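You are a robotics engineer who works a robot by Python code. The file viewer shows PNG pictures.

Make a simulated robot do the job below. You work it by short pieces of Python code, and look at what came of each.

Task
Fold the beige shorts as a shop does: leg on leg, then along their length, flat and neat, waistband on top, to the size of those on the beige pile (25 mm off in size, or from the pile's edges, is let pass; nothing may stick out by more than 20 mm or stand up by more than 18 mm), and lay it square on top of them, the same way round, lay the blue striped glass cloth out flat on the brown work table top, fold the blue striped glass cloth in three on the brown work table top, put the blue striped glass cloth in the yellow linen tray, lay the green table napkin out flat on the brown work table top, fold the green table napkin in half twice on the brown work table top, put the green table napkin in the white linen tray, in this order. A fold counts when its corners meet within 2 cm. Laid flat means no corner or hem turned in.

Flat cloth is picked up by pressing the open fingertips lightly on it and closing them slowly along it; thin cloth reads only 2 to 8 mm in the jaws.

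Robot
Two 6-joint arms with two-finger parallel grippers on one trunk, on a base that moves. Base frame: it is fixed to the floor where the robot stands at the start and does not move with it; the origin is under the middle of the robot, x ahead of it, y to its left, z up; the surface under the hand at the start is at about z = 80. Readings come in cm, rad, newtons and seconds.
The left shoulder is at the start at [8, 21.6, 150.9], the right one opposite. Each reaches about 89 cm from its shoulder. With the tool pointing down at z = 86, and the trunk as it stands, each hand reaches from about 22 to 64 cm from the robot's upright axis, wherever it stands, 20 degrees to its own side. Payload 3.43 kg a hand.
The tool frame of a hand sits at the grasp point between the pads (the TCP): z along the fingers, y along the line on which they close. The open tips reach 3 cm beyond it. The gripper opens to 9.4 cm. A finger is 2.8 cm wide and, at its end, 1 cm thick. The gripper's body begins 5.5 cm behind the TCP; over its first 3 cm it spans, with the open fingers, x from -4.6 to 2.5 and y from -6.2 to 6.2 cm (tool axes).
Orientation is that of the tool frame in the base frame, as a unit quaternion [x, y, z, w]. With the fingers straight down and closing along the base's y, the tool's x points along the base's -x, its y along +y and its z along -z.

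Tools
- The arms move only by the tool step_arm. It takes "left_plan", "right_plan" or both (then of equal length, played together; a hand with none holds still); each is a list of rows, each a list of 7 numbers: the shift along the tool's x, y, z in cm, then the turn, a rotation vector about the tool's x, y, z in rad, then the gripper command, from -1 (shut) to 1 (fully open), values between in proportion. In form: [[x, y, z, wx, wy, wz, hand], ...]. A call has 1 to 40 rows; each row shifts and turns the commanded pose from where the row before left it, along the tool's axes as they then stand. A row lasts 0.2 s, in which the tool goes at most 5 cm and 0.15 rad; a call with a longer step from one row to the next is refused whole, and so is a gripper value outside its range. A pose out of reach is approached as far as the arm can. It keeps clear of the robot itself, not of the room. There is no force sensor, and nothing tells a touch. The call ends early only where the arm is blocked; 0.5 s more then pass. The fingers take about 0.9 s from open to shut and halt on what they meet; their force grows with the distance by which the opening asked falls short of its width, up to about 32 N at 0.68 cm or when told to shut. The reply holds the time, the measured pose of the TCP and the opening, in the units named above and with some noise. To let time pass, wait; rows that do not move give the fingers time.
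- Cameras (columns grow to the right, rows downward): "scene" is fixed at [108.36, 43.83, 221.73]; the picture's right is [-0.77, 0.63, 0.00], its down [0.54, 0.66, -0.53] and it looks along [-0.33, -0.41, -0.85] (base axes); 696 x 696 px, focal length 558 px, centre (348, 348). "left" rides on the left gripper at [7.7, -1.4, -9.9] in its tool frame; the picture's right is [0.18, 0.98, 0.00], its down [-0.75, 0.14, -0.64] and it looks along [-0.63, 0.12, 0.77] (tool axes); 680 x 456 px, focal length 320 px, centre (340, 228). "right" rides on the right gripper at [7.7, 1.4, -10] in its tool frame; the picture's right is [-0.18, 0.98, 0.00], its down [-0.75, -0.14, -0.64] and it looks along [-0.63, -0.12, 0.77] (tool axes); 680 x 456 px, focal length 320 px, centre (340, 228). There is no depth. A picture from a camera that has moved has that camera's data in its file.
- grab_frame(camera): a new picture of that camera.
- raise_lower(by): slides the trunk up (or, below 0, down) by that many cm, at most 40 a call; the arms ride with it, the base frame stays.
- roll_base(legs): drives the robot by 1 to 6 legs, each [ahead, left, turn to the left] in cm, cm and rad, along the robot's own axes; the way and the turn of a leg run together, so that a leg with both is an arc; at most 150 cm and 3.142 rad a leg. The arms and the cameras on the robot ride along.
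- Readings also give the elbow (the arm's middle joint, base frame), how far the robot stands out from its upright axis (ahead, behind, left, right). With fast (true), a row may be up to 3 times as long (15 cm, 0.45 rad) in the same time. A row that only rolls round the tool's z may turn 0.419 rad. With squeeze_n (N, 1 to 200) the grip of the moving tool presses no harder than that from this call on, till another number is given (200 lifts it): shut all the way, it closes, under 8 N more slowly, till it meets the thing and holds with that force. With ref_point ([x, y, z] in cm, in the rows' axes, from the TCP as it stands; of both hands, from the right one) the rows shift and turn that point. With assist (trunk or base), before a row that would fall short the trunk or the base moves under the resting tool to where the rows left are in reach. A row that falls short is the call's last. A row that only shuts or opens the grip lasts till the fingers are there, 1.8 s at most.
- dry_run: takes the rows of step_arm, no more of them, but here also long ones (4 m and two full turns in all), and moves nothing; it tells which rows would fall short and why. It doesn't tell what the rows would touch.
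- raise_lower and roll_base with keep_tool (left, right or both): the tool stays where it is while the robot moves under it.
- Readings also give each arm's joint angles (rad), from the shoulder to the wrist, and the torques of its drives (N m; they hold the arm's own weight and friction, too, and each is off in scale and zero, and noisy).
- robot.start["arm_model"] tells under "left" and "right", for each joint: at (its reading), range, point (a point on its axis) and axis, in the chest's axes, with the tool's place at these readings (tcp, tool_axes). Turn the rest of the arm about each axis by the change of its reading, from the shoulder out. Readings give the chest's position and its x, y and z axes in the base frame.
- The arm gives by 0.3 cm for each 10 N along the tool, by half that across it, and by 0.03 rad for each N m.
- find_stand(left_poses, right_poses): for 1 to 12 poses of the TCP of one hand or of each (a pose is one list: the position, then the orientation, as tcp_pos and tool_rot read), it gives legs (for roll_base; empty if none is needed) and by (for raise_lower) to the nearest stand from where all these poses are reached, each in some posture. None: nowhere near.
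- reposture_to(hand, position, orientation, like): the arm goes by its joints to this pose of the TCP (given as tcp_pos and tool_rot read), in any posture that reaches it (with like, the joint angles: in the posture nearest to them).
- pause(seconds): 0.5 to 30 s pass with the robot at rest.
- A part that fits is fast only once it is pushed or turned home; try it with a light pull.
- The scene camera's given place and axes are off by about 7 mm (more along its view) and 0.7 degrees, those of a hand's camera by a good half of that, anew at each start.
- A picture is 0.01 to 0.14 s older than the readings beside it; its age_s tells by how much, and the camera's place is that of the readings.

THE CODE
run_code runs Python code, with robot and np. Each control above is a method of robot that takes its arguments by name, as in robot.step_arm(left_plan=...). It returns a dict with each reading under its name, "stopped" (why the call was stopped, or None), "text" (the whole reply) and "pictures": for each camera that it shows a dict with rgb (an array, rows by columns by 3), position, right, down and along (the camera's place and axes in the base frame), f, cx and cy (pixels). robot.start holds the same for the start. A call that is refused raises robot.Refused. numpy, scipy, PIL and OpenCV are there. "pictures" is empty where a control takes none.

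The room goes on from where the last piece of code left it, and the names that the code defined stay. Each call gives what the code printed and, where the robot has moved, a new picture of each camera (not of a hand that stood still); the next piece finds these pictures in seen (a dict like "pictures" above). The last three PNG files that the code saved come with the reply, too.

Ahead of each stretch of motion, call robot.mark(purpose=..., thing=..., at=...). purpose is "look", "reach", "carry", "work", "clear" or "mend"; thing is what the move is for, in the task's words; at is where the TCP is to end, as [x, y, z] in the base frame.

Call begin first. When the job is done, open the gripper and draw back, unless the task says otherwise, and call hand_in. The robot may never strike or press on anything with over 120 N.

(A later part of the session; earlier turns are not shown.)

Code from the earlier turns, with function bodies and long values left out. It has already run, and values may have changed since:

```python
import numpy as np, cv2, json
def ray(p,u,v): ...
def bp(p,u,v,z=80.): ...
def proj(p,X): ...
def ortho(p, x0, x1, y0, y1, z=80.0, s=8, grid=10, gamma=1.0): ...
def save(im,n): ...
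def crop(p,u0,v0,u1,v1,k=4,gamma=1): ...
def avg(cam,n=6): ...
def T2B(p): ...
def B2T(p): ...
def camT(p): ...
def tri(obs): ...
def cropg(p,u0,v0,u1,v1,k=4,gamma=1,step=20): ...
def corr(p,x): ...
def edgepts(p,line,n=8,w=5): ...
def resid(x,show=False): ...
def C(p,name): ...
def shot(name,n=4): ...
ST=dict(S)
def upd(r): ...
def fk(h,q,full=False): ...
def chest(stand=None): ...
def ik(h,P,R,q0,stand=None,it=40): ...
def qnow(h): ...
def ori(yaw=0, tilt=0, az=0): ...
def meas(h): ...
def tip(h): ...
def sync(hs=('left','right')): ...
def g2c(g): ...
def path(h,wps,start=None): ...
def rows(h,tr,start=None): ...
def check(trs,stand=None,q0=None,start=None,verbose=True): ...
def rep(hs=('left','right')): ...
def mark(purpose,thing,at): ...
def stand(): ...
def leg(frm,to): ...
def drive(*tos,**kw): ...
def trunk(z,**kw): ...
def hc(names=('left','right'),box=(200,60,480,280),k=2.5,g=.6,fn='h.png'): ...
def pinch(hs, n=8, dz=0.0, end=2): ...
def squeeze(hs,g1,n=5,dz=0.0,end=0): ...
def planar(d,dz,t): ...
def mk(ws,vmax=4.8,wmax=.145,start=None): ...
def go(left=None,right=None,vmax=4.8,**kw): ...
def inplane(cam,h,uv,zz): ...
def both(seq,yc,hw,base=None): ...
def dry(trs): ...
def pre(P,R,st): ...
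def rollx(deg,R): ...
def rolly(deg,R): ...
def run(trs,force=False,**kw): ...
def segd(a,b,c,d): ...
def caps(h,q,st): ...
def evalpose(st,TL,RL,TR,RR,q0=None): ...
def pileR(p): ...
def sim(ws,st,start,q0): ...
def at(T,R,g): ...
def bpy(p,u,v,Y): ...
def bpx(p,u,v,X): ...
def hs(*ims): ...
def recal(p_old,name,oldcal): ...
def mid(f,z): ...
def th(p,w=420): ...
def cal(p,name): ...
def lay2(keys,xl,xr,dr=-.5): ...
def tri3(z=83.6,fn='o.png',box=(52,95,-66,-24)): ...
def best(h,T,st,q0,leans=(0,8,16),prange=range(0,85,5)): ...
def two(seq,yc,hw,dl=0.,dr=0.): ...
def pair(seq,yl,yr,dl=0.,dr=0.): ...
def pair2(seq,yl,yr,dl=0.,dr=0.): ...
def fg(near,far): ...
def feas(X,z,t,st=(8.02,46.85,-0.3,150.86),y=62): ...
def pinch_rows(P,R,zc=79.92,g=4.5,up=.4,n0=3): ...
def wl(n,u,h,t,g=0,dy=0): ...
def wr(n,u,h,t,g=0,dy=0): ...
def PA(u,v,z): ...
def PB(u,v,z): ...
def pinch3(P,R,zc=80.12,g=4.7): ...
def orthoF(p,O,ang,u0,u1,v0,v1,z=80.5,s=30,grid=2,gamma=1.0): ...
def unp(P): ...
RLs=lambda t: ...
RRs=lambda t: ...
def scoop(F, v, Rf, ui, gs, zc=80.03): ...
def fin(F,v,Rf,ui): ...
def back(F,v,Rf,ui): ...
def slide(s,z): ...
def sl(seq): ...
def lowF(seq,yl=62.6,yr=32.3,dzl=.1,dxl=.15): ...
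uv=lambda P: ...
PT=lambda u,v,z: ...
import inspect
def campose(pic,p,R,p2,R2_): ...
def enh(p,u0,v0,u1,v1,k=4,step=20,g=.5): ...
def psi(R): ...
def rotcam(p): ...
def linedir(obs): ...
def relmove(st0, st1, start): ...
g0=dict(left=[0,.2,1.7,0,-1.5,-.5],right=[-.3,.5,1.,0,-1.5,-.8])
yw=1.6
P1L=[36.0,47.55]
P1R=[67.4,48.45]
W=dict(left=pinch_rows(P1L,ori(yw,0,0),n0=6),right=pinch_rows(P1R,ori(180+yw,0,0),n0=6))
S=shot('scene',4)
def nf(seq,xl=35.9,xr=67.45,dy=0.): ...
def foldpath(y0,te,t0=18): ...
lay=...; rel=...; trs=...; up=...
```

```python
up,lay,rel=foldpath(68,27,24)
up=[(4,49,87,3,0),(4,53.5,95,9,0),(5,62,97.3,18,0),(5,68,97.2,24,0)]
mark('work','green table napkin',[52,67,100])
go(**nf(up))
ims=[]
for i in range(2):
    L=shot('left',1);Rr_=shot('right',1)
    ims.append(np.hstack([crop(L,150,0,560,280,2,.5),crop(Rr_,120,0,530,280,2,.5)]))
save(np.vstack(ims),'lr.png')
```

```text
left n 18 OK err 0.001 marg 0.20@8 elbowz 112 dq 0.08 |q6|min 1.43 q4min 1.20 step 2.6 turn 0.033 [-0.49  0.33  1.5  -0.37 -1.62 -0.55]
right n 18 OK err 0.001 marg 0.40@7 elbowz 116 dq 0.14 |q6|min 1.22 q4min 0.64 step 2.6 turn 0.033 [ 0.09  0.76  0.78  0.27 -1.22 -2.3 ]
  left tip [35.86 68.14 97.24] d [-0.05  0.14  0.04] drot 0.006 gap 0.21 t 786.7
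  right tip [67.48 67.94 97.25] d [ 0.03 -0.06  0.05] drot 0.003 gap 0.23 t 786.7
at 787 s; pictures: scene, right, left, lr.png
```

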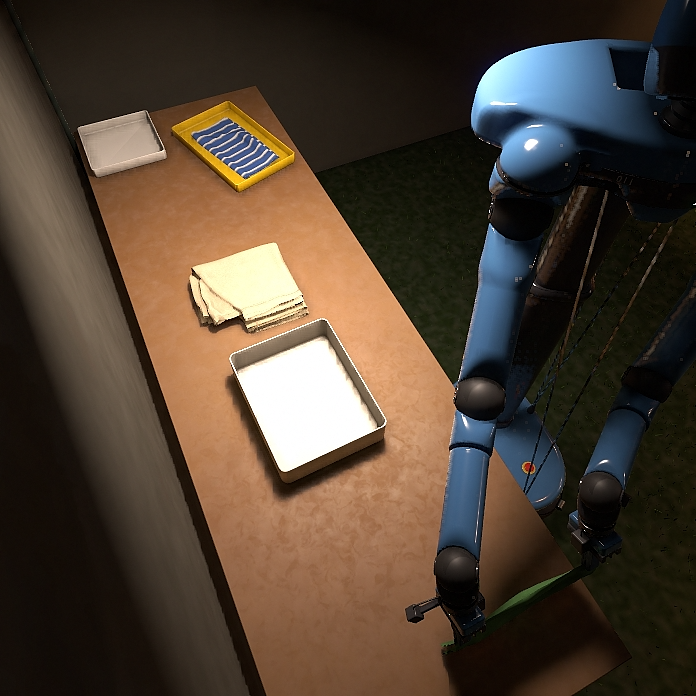

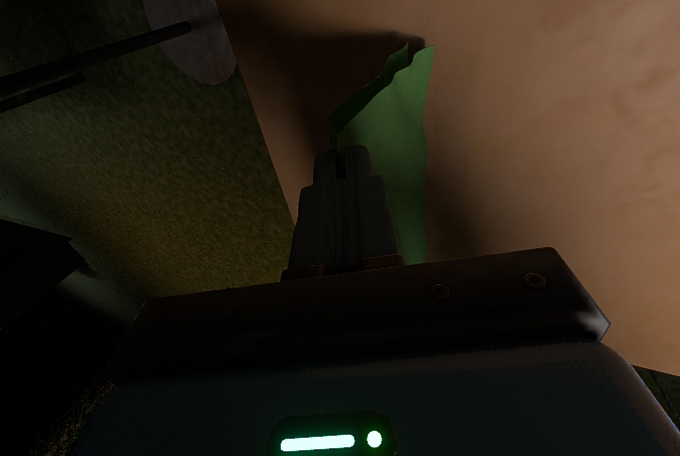

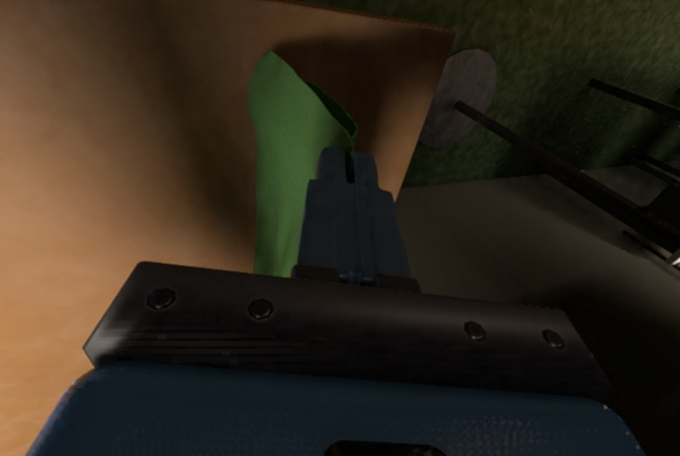

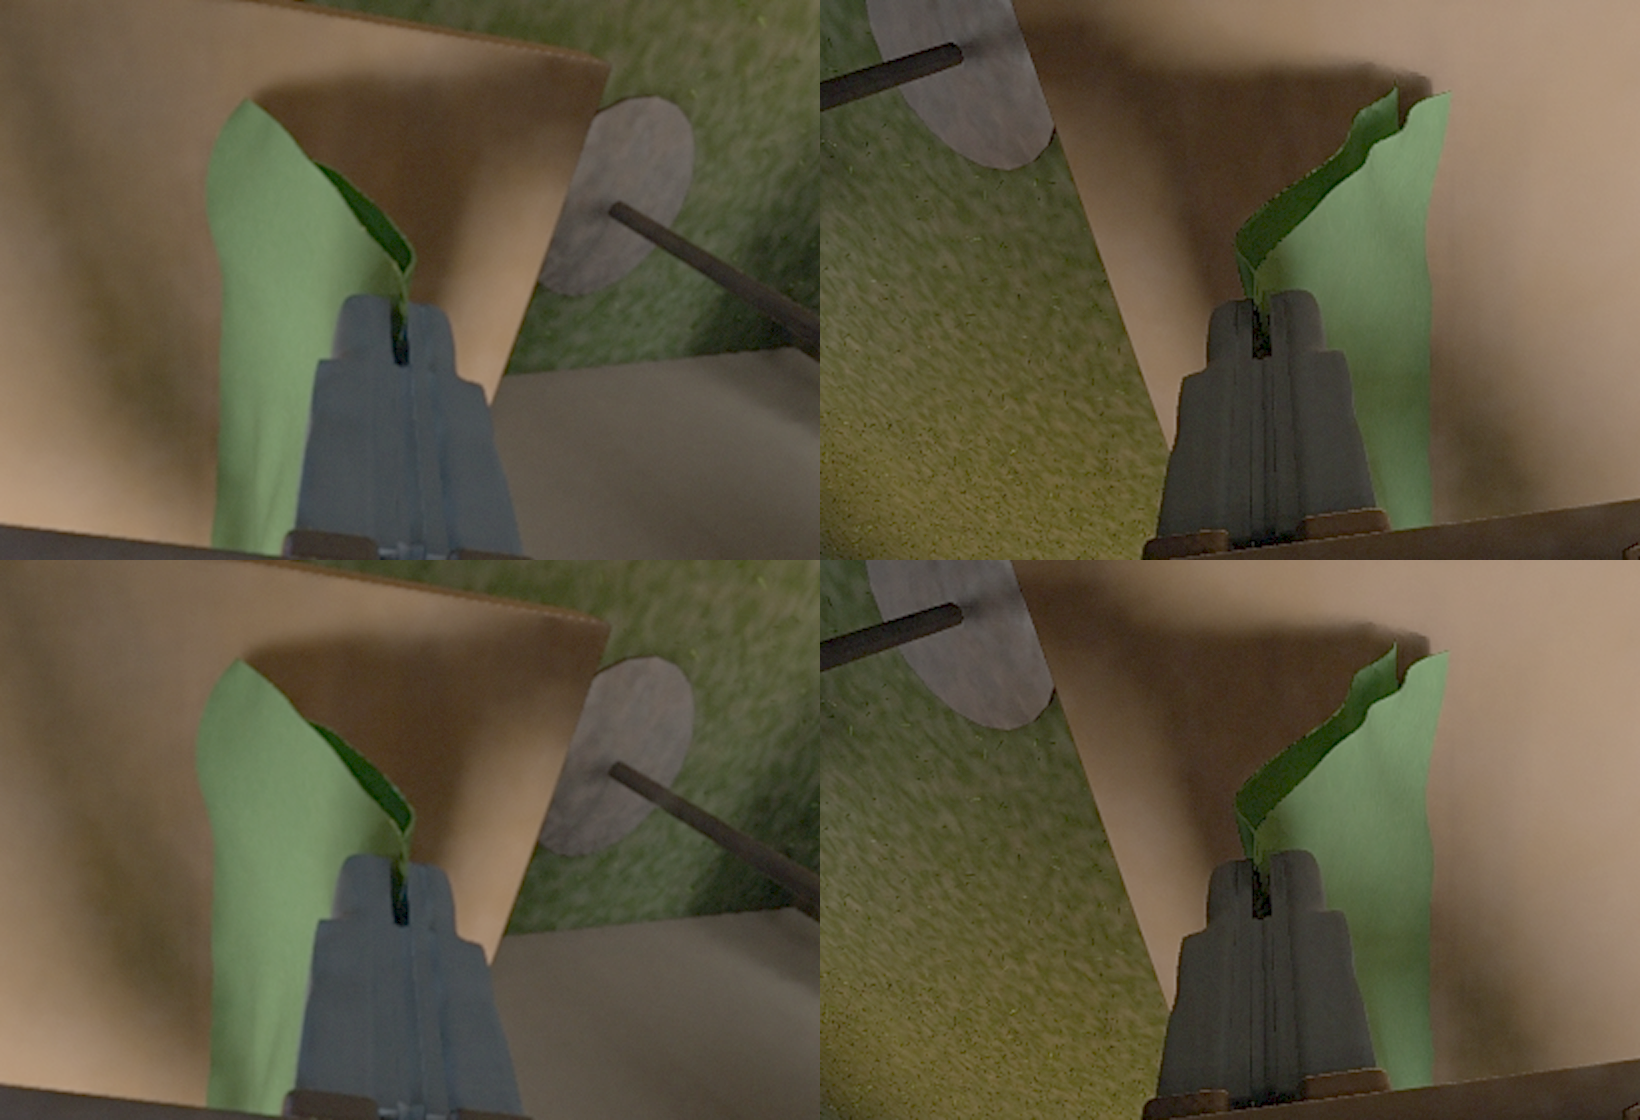

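```python
y0=68
lay=[(2,y0-1.5,96.2,24,0),(2,y0-4.5,95.3,24,0),(2,y0-7.7,94.2,25,0),(3,y0-12,91.0,26,0),(3,y0-16.4,85.8,27,0),(4,y0-19.7,81.7,27,0)]
mark('work','green table napkin',[52,47,84.4])
go(**nf(lay))
L=shot('left',3);Rr_=shot('right',3);S=shot('scene',4)
save(ortho(S,28,74,40,72,80.4,24,5,.7),'s.png')
save(np.vstack([crop(L,250,60,680,300,3,.5),crop(Rr_,0,60,430,300,3,.5)]),'lr.png')
```

```text
left n 16 OK err 0.001 marg 0.38@4 elbowz 112 dq 0.06 |q6|min 1.39 q4min 1.18 step 2.5 turn 0.010 [-0.95  0.2   1.18 -0.48 -1.39  0.06]
right n 16 OK err 0.001 marg 0.30@15 elbowz 114 dq 0.07 |q6|min 1.09 q4min 0.80 step 2.5 turn 0.010 [ 0.38  0.32  1.01  0.44 -1.09 -2.7 ]
  left tip [35.87 48.27 81.72] d [-0.03 -0.    0.03] drot 0.008 gap 0.21 t 790.9
  right tip [67.63 48.32 81.68] d [ 0.19  0.02 -0.02] drot 0.004 gap 0.23 t 790.9
at 791 s; pictures: scene, right, left, s.png, lr.png
```

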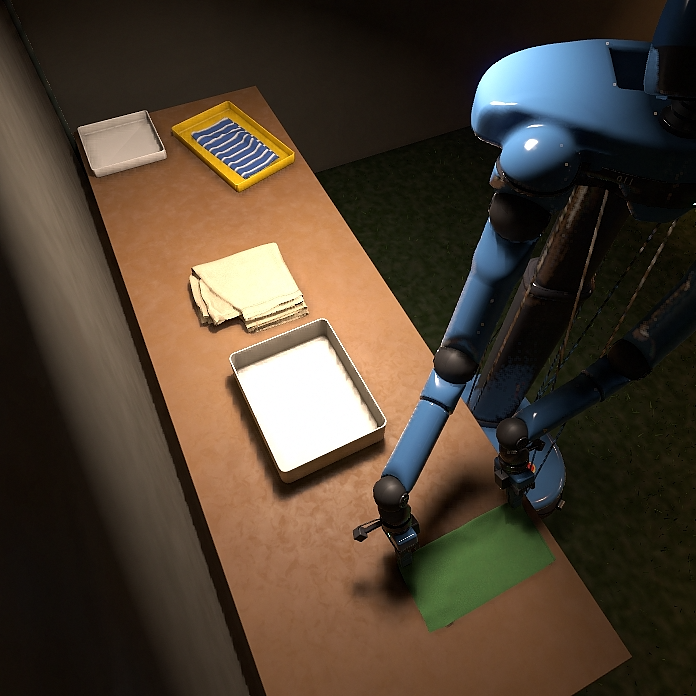

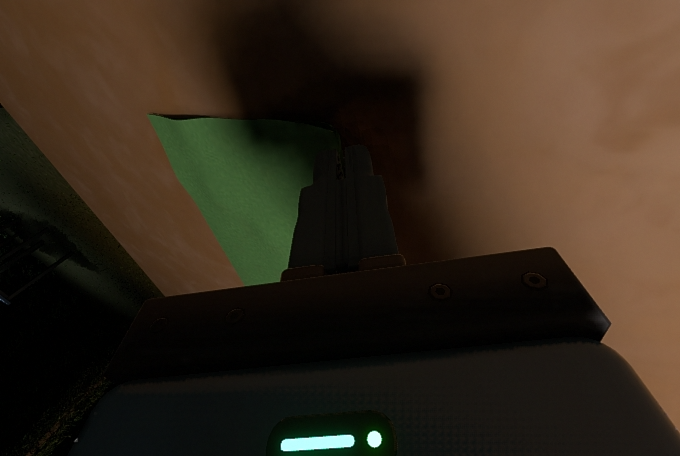

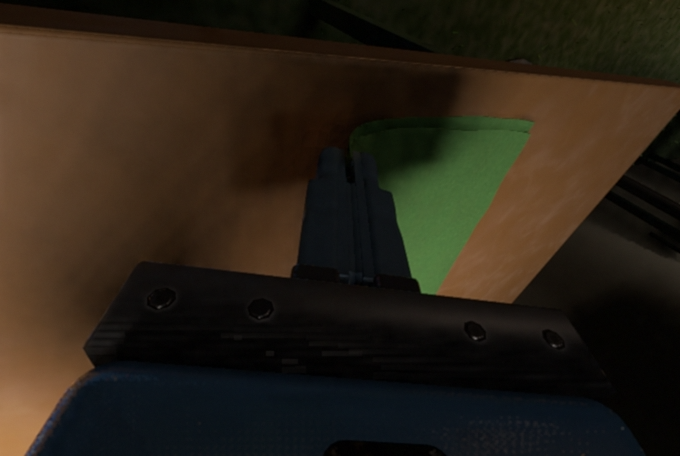

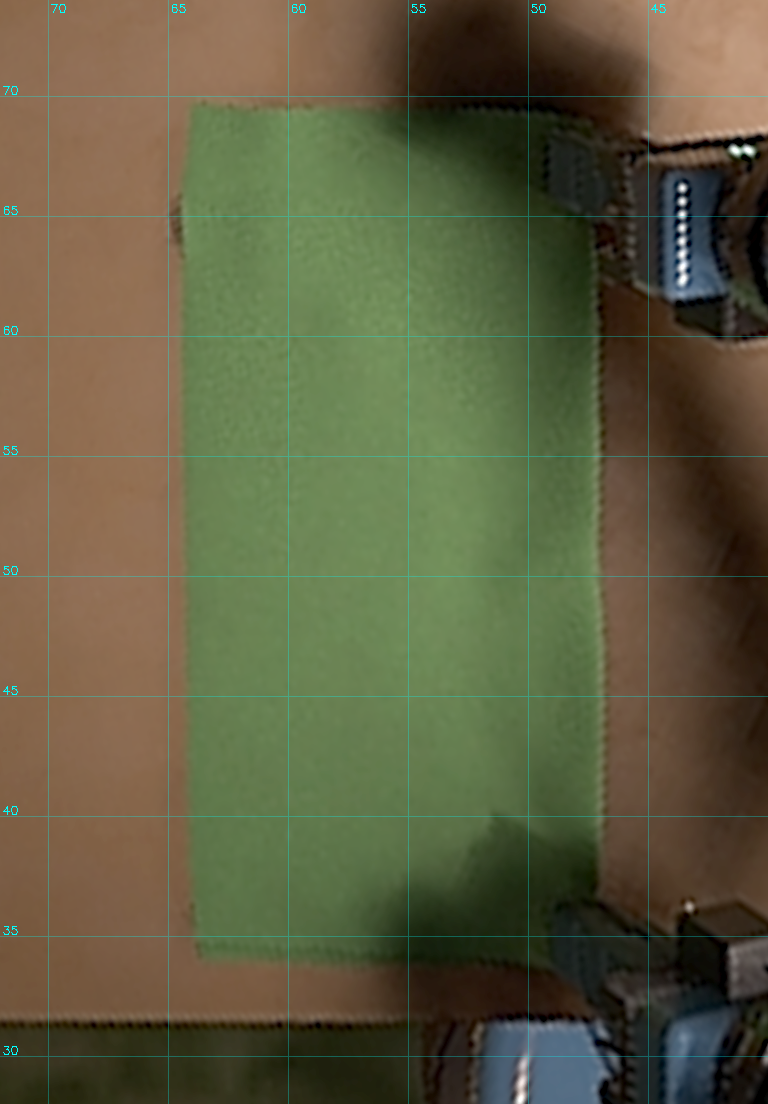

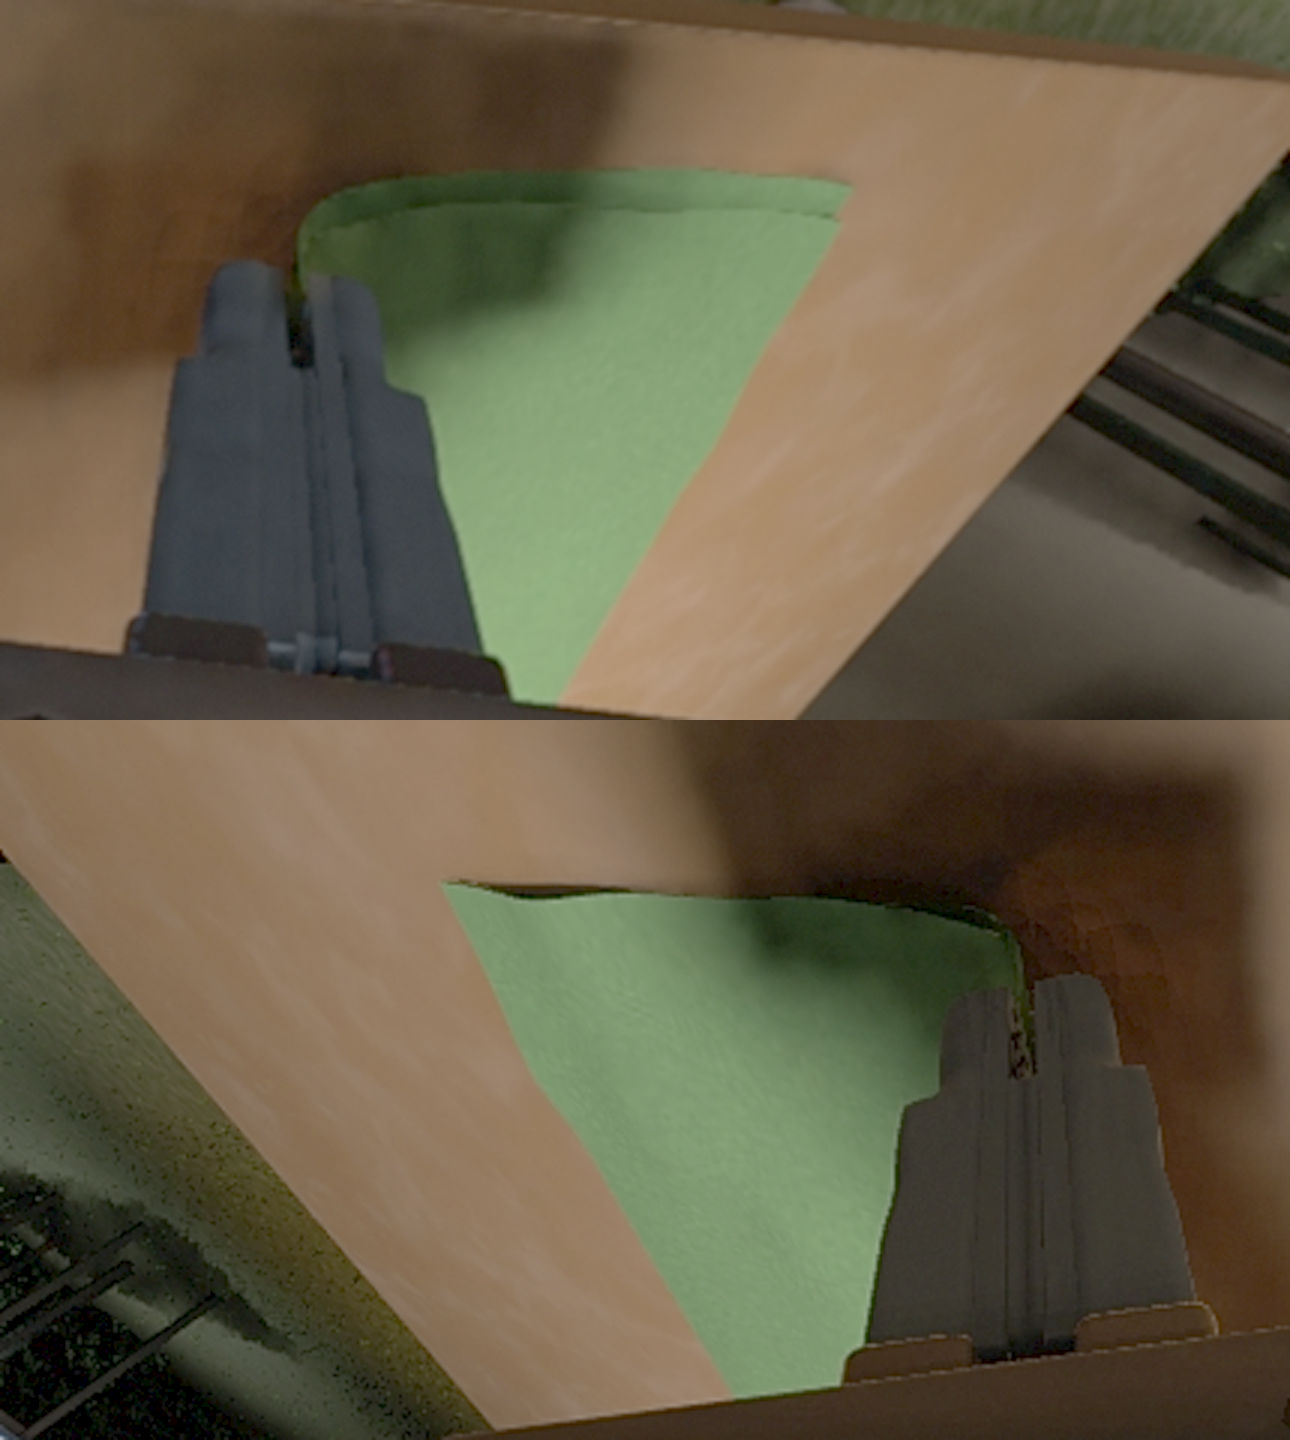

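```python
Rr_=shot('right',12);S=shot('scene',12)
save(enh(Rr_,135,95,345,215,7,20,.45),'r.png')
save(ortho(S,56,74,52,68,80.4,55,2,.6),'s.png')
print(Rr_['position'])
```

```text
[75.47191994 41.16590375 92.77761406]
at 791 s; pictures: r.png, s.png
```

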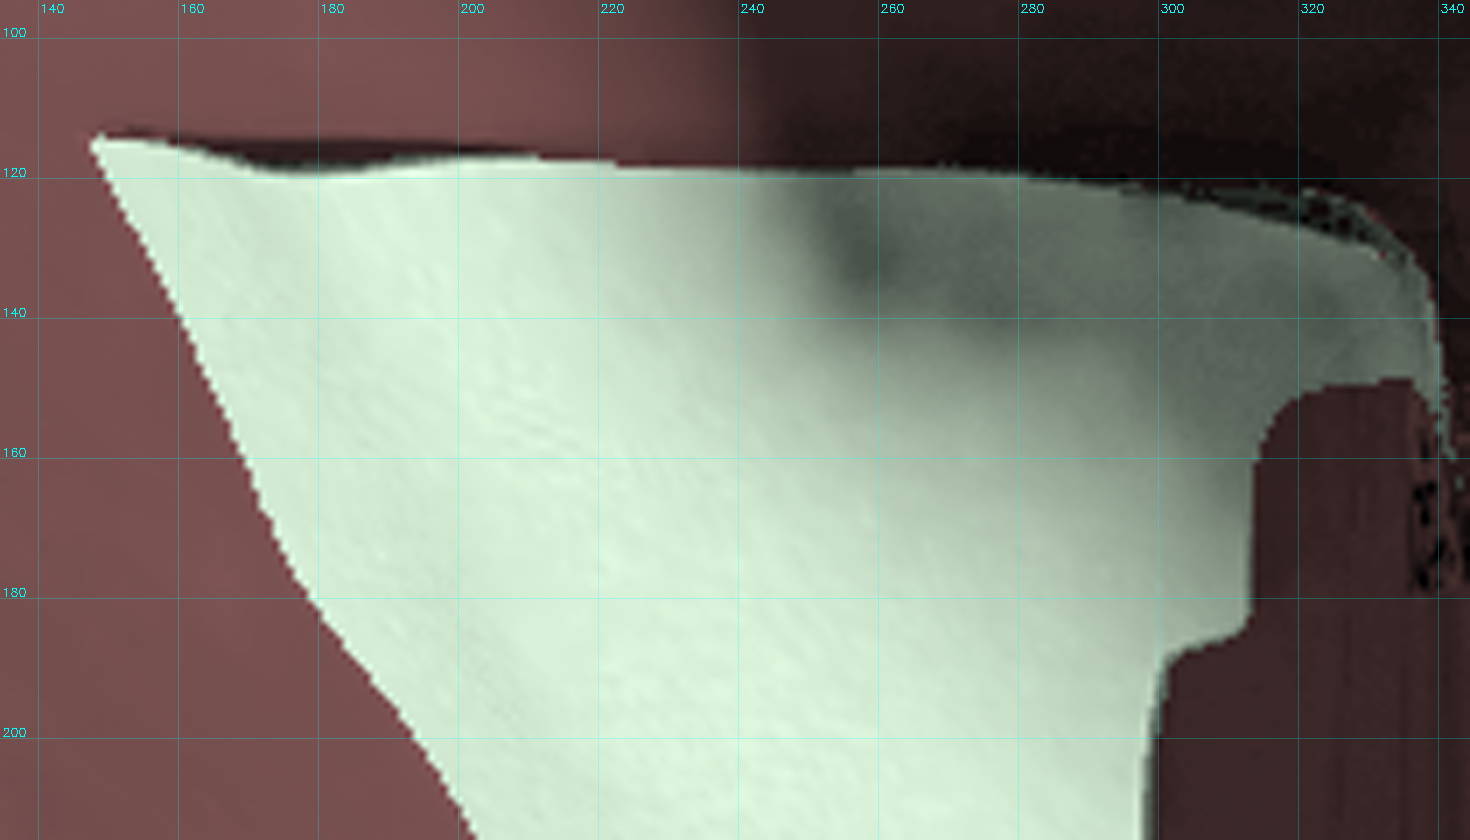

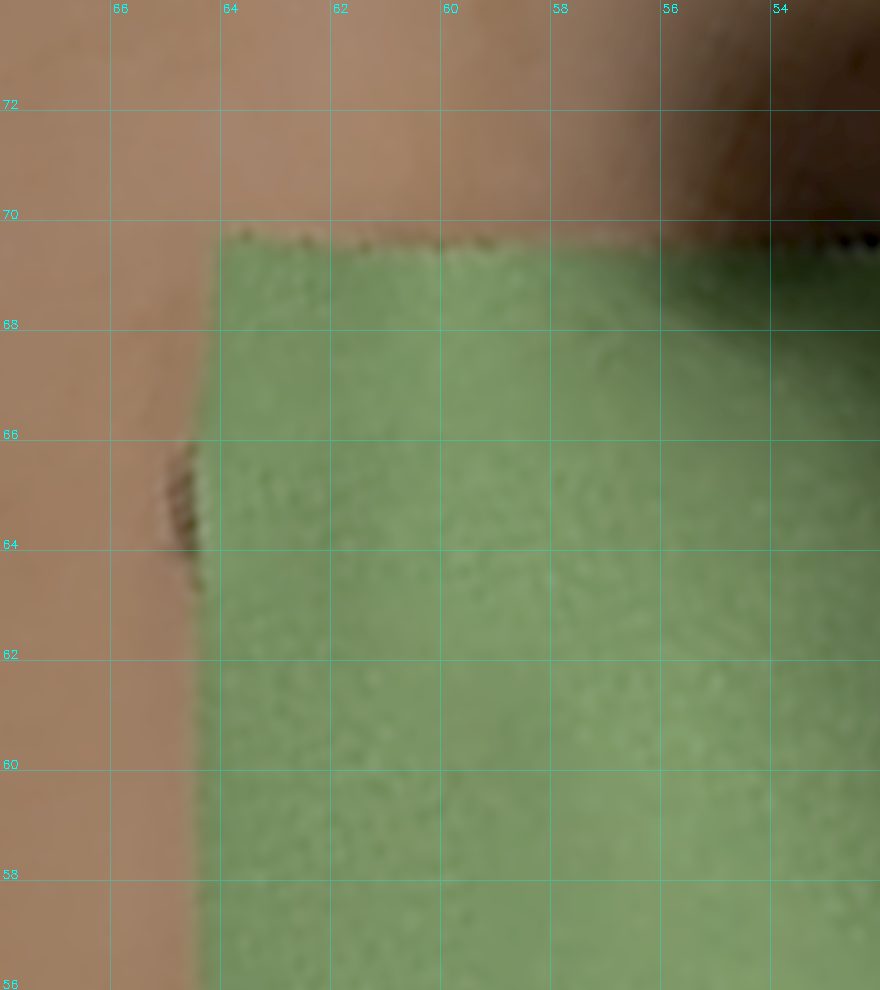

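```python
rel=[(4,y0-20.4,81.9,27,2.5),(3,y0-23.2,83,21,3),(4,y0-23,90,8,4)]
mark('clear','green table napkin',[52,45,93])
go(**nf(rel))
L=shot('left',5);Rr_=shot('right',5);S=shot('scene',6)
save(ortho(S,28,74,40,72,80.4,24,5,.7),'s.png')
save(np.vstack([crop(L,250,0,680,240,3,.5),crop(Rr_,0,0,430,240,3,.5)]),'lr.png')
```

```text
left n 11 OK err 0.001 marg 0.30@10 elbowz 112 dq 0.10 |q6|min 1.39 q4min 1.18 step 2.4 turn 0.066 [-0.85  0.17  1.56 -0.14 -1.71 -0.15]
right n 11 OK err 0.000 marg 0.30@3 elbowz 113 dq 0.11 |q6|min 1.09 q4min 1.01 step 2.4 turn 0.066 [ 0.31  0.34  1.33  0.11 -1.58 -2.46]
  left tip [35.95 44.95 90.03] d [ 0.05 -0.03  0.03] drot 0.010 gap 4.05 t 794.3
  right tip [67.5  44.95 89.9 ] d [ 0.06 -0.05 -0.1 ] drot 0.006 gap 3.99 t 794.3
at 794 s; pictures: scene, right, left, s.png, lr.png
```

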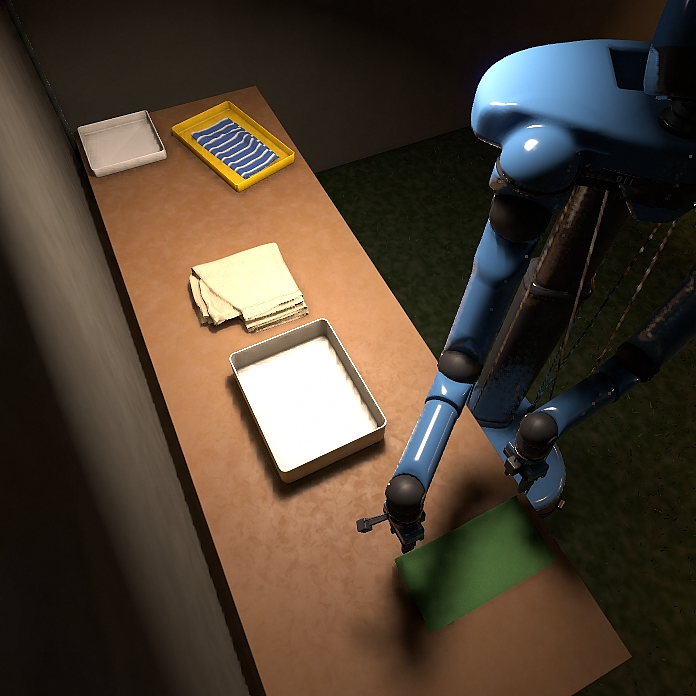

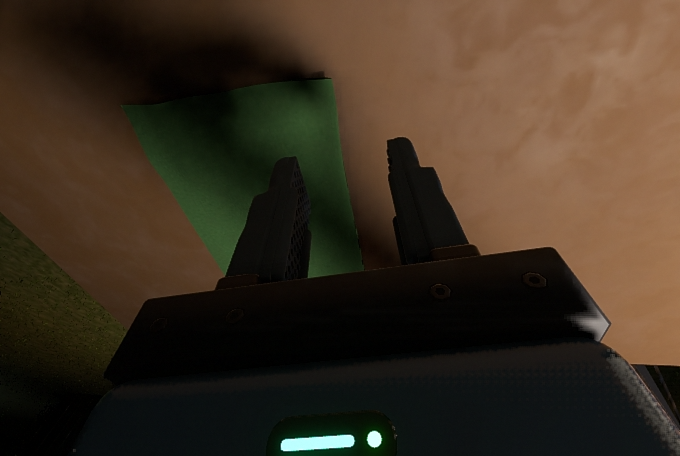

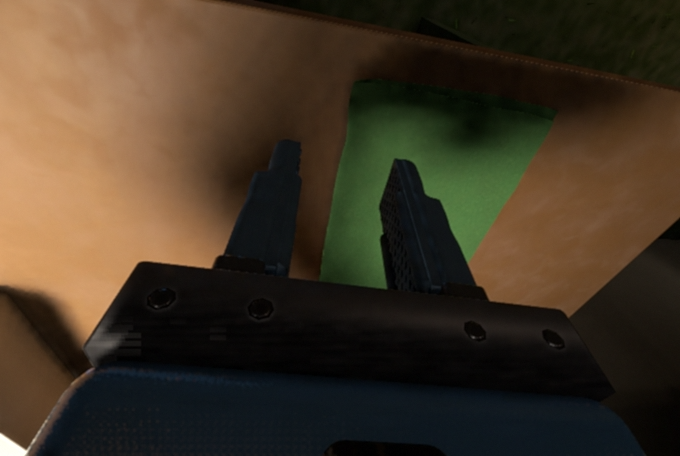

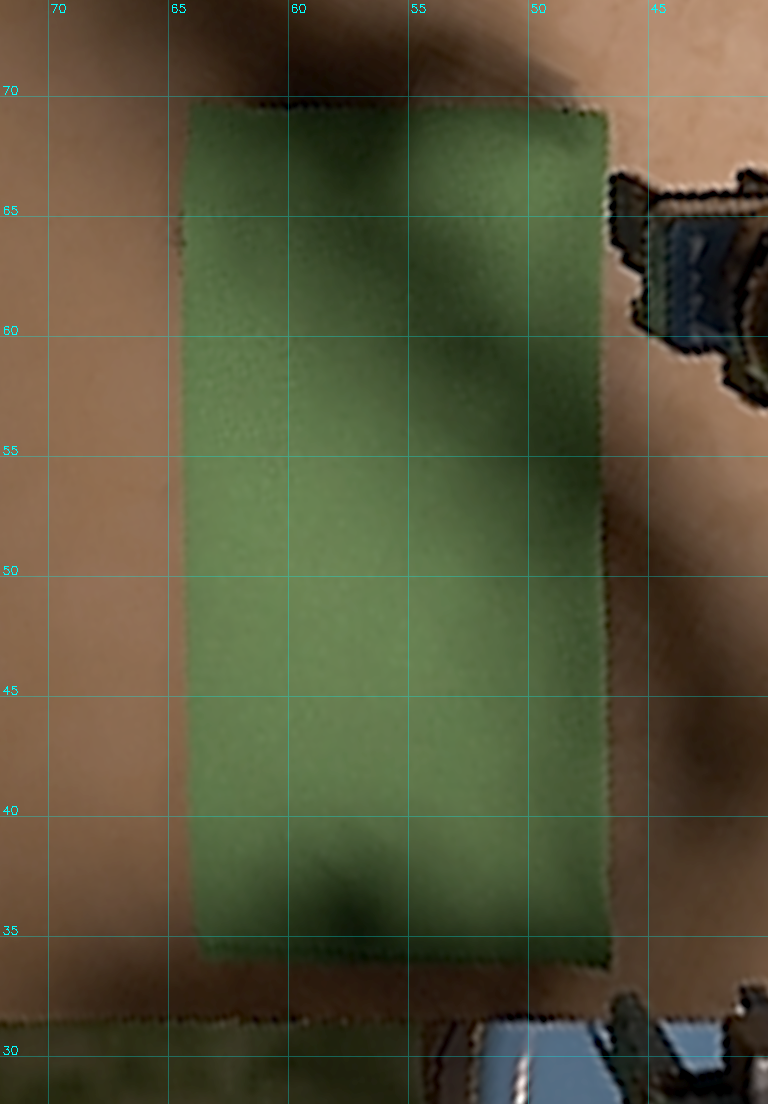

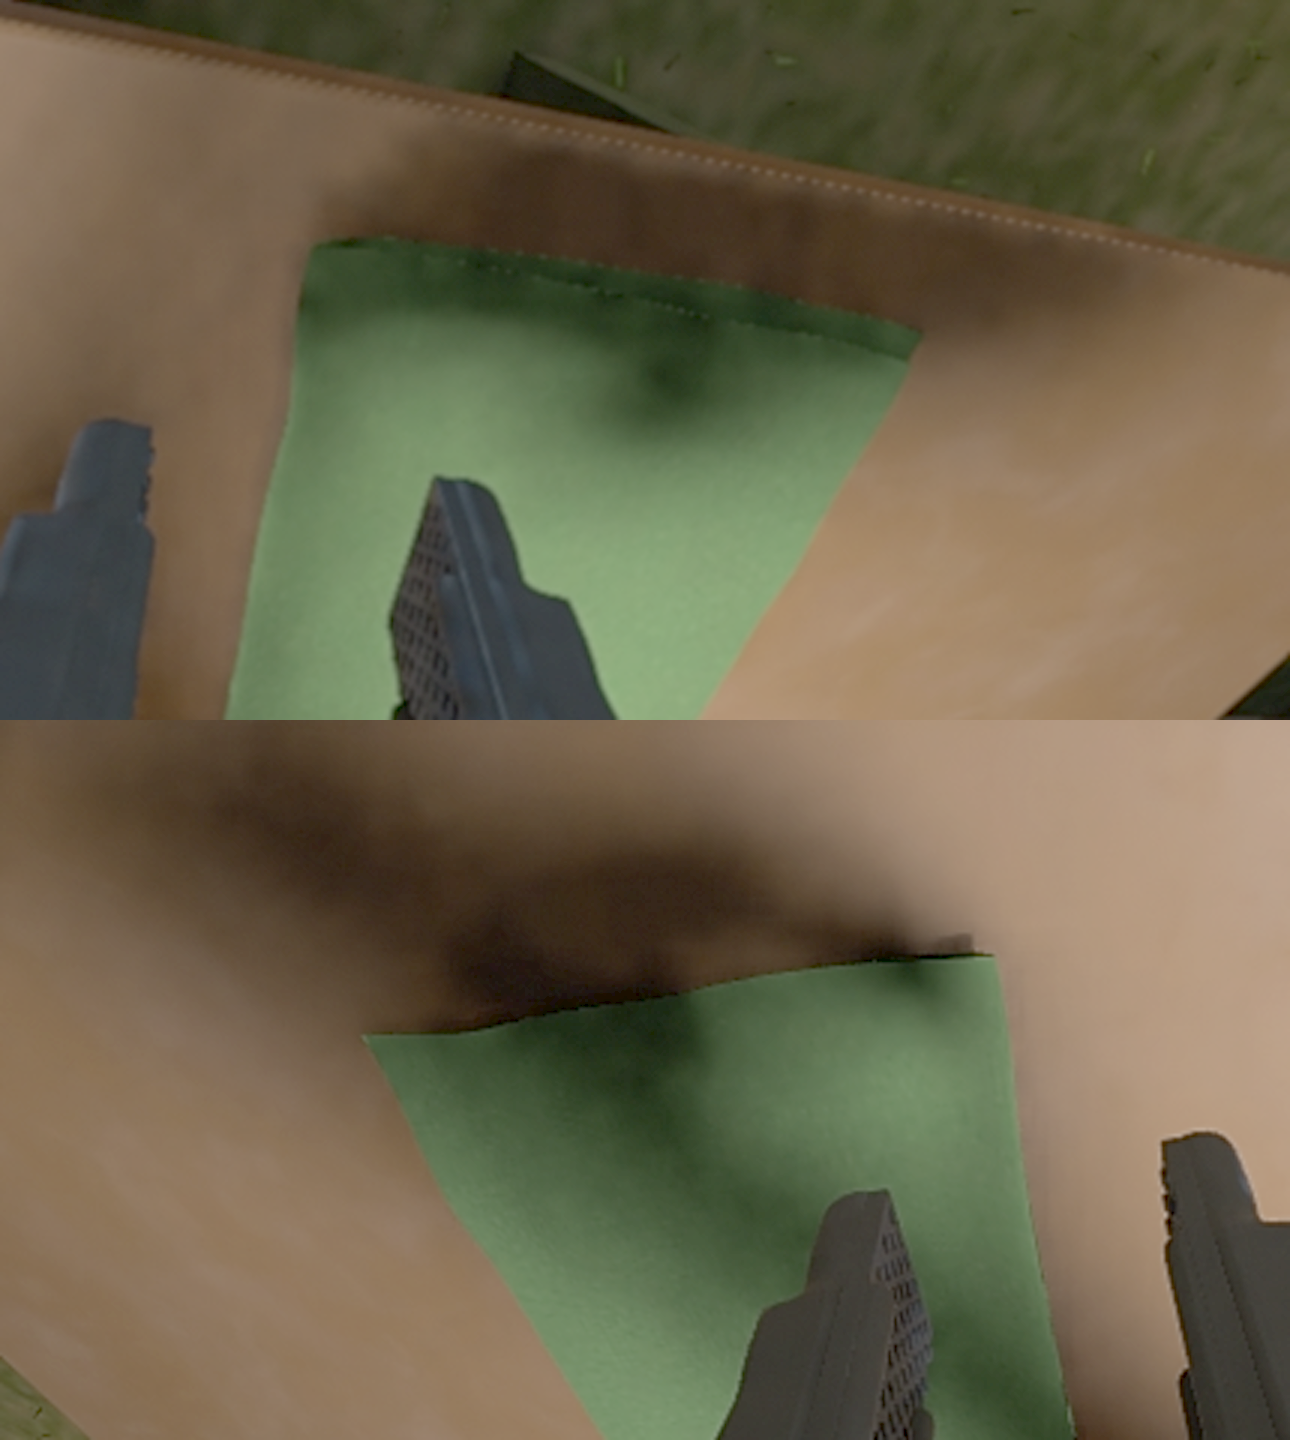

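```python
print(ST['stands out'])
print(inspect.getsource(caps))
M=robot.start['arm_model']['right'];print(type(M), M if not isinstance(M,dict) else {k:v for k,v in M.items()})
def reach1(h,st,T,R):
    s_=(st[0],st[1],np.radians(st[2]),st[3]);best=None
    for g in ([0,.8,.8,0,-.8,-1.5 if h=='right' else -1.5],[0,1.2,.6,0,-.5,-1.5],[.3,.6,1.2,.3,-1.2,-1.8]):
        q,e,m,el=ik(h,np.array(T,float)-3*R[:,2],R,g,s_)
        sc=min(m,q[2]-.35)-100*e
        if best is None or sc>best[0]: best=(sc,q,el)
    return best
# two hands, square to the tray
for st3 in ((8,-105,-17),(3,-113,-12),(0,-117,-9),(-3,-125,-4)):
  for tz in (112,120,128):
    st=(*st3,tz);row=[]
    for X,z,t in ((99,96,75),(95,93,70),(89,88,60),(84,83,50)):
        a=reach1('left',st,[X,-124.5,z],ori(-90,t,0));b=reach1('right',st,[X,-137.5,z],ori(90,t,0))
        row.append('%5.2f/%5.2f e%.0f'%(max(a[0],-9),max(b[0],-9),min(a[2][2],b[2][2])))
    print(st,' | '.join(row))
```

```text
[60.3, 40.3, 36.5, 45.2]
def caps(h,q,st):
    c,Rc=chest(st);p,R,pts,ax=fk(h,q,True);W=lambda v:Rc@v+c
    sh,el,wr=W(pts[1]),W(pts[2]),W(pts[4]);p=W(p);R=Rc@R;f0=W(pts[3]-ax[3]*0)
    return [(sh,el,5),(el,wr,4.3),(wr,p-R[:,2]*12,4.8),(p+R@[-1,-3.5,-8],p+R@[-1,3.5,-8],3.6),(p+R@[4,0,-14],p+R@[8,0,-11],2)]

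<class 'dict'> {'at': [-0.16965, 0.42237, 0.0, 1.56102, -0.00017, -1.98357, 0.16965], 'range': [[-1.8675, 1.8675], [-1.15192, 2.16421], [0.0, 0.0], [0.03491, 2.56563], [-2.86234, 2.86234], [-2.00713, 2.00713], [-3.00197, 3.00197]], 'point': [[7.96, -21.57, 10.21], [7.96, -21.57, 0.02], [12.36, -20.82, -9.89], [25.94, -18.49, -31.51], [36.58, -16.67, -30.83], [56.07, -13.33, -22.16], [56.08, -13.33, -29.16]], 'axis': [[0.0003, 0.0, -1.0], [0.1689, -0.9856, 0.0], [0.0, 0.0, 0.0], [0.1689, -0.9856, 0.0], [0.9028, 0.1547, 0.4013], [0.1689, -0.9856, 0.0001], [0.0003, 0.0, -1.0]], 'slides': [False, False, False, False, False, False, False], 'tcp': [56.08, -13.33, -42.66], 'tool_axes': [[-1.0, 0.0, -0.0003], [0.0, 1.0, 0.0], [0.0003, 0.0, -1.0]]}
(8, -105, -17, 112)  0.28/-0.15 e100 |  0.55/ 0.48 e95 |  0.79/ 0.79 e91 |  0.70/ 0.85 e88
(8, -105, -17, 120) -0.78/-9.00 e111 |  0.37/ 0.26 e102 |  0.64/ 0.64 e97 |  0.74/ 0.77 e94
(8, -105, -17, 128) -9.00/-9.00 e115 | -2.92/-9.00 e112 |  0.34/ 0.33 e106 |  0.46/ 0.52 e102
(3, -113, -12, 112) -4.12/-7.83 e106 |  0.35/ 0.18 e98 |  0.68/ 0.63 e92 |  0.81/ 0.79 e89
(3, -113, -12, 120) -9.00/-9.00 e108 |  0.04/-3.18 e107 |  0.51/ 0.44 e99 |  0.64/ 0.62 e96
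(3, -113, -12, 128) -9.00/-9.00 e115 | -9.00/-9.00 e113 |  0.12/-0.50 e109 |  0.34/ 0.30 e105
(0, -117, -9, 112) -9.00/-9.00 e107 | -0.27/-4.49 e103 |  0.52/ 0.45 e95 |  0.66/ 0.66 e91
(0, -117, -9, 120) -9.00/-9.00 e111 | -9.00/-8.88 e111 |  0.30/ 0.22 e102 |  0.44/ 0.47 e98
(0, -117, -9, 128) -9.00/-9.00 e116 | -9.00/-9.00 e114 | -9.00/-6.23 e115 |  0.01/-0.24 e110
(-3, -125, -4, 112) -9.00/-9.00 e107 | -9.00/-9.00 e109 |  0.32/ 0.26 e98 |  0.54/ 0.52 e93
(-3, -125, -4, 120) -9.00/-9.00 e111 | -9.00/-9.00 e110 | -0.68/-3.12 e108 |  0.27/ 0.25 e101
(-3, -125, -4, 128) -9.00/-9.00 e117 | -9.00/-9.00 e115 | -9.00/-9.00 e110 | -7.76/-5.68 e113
at 794 s; pictures: none, as the robot has not moved
```

```python
g1=dict(left=[-.3,0,1.7,0,-1.6,-1.35],right=[-.3,0,1.7,0,-1.6,-1.35])
poses=[('hover',51.7,90,0),('pinch',51.7,80,0),('up',54,95,15),('end',35.5,81.9,32),('rel',31.5,83,32)]
for xs in (-8,-5,-2,1):
  for tz in (141,144,147):
    row=[]
    for nm,X,z,t in poses:
        o,c=evalpose((xs,55,0,tz),[X,62.3,z],ori(-90,t,0),[X,48,z],ori(90,t,0),g1)
        row.append('%5.2f/%3.0f q1 %.2f'%(min(o['left'][0],o['right'][0]),c,o['left'][1][0]))
    print(xs,tz,' | '.join(row))
```

```text
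-8 141  0.25/  5 q1 -0.27 |  0.45/  5 q1 -0.27 |  0.32/  5 q1 -0.29 |  0.72/  5 q1 -0.55 |  0.60/  5 q1 -0.64
-8 144  0.34/  5 q1 -0.27 |  0.22/  5 q1 -0.27 |  0.41/  5 q1 -0.29 |  0.85/  5 q1 -0.55 |  0.74/  5 q1 -0.64
-8 147  0.41/  5 q1 -0.27 | -26.17/  5 q1 -0.27 |  0.50/  5 q1 -0.29 |  0.95/  5 q1 -0.55 |  0.85/  5 q1 -0.64
-5 141  0.21/  5 q1 -0.28 |  0.50/  5 q1 -0.28 |  0.28/  5 q1 -0.31 |  0.65/  5 q1 -0.62 |  0.59/  5 q1 -0.73
-5 144  0.30/  5 q1 -0.28 |  0.50/  5 q1 -0.28 |  0.37/  5 q1 -0.31 |  0.79/  5 q1 -0.62 |  0.69/  5 q1 -0.73
-5 147  0.39/  5 q1 -0.28 |  0.22/  5 q1 -0.28 |  0.45/  5 q1 -0.31 |  0.88/  5 q1 -0.62 |  0.79/  5 q1 -0.73
-2 141  0.16/  5 q1 -0.30 |  0.47/  5 q1 -0.30 |  0.24/  5 q1 -0.33 |  0.55/  5 q1 -0.70 |  0.54/  5 q1 -0.83
-2 144  0.25/  5 q1 -0.30 |  0.56/  5 q1 -0.30 |  0.33/  5 q1 -0.33 |  0.74/  5 q1 -0.70 |  0.65/  5 q1 -0.83
-2 147  0.34/  5 q1 -0.30 |  0.52/  5 q1 -0.30 |  0.42/  5 q1 -0.33 |  0.82/  5 q1 -0.70 |  0.71/  5 q1 -0.83
1 141  0.12/  5 q1 -0.32 |  0.43/  5 q1 -0.32 |  0.21/  5 q1 -0.35 |  0.60/  5 q1 -0.79 |  0.52/  5 q1 -0.96
1 144  0.21/  5 q1 -0.32 |  0.53/  5 q1 -0.32 |  0.30/  5 q1 -0.35 |  0.70/  5 q1 -0.79 |  0.62/  5 q1 -0.96
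1 147  0.31/  5 q1 -0.32 |  0.63/  5 q1 -0.32 |  0.32/  5 q1 -0.35 |  0.74/  5 q1 -0.79 |  0.69/  5 q1 -0.96
at 794 s; pictures: none, as the robot has not moved
```

```python
stG=(-6,55,0,stand()[3])
PLp,RLp=pre([51.7,62.6,93],ori(-90,0,0),stG);PRp,RRp=pre([51.7,47.7,93],ori(90,0,0),stG);print(PLp,PRp)
mark('reach','green table napkin',[51.7,55,92])
go(left=[(10,PLp,RLp,7)],right=[(10,PRp,RRp,7)])
drive((-6,55,0))
trunk(143.3)
rep()
L=shot('left',5);Rr_=shot('right',5);S=shot('scene',6)
save(ortho(S,28,74,40,72,80.4,24,5,.7),'s.png')
save(np.hstack([ortho(L,30,74,44,68,80.45,25,2,.7),ortho(Rr_,30,74,44,68,80.45,25,2,.7)]),'lr.png')
```

```text
[33.78427982 69.7751004  93.        ] [46.16967423 61.49186399 93.        ]
left n 10 OK err 0.000 marg 0.30@4 elbowz 112 dq 0.16 |q6|min 1.69 q4min 1.22 step 3.8 turn 0.075 [-0.27  0.47  1.22  0.   -1.69 -1.3 ]
right n 10 OK err 0.001 marg 0.32@9 elbowz 114 dq 0.16 |q6|min 1.58 q4min 1.22 step 4.0 turn 0.075 [-0.28  0.47  1.22 -0.   -1.69 -1.29]
  left tip [33.94 69.85 92.92] d [ 0.16  0.08 -0.08] drot 0.006 gap 6.97 t 796.8
  right tip [46.03 61.68 93.05] d [-0.15  0.18  0.05] drot 0.005 gap 7.0 t 796.8
drive [[5.49, 41.26, -0.98]] stopped None stand [-6.2 55.3] 0.6 deg z 147.0 dt 2.7
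trunk 143.5 None
  left tip [51.49 63.13 89.28] d [0. 0. 0.] drot 0.000 gap 6.97 t 800.6
  right tip [51.42 48.52 89.27] d [0. 0. 0.] drot 0.000 gap 7.0 t 800.6
at 801 s; pictures: scene, right, left, s.png, lr.png
```

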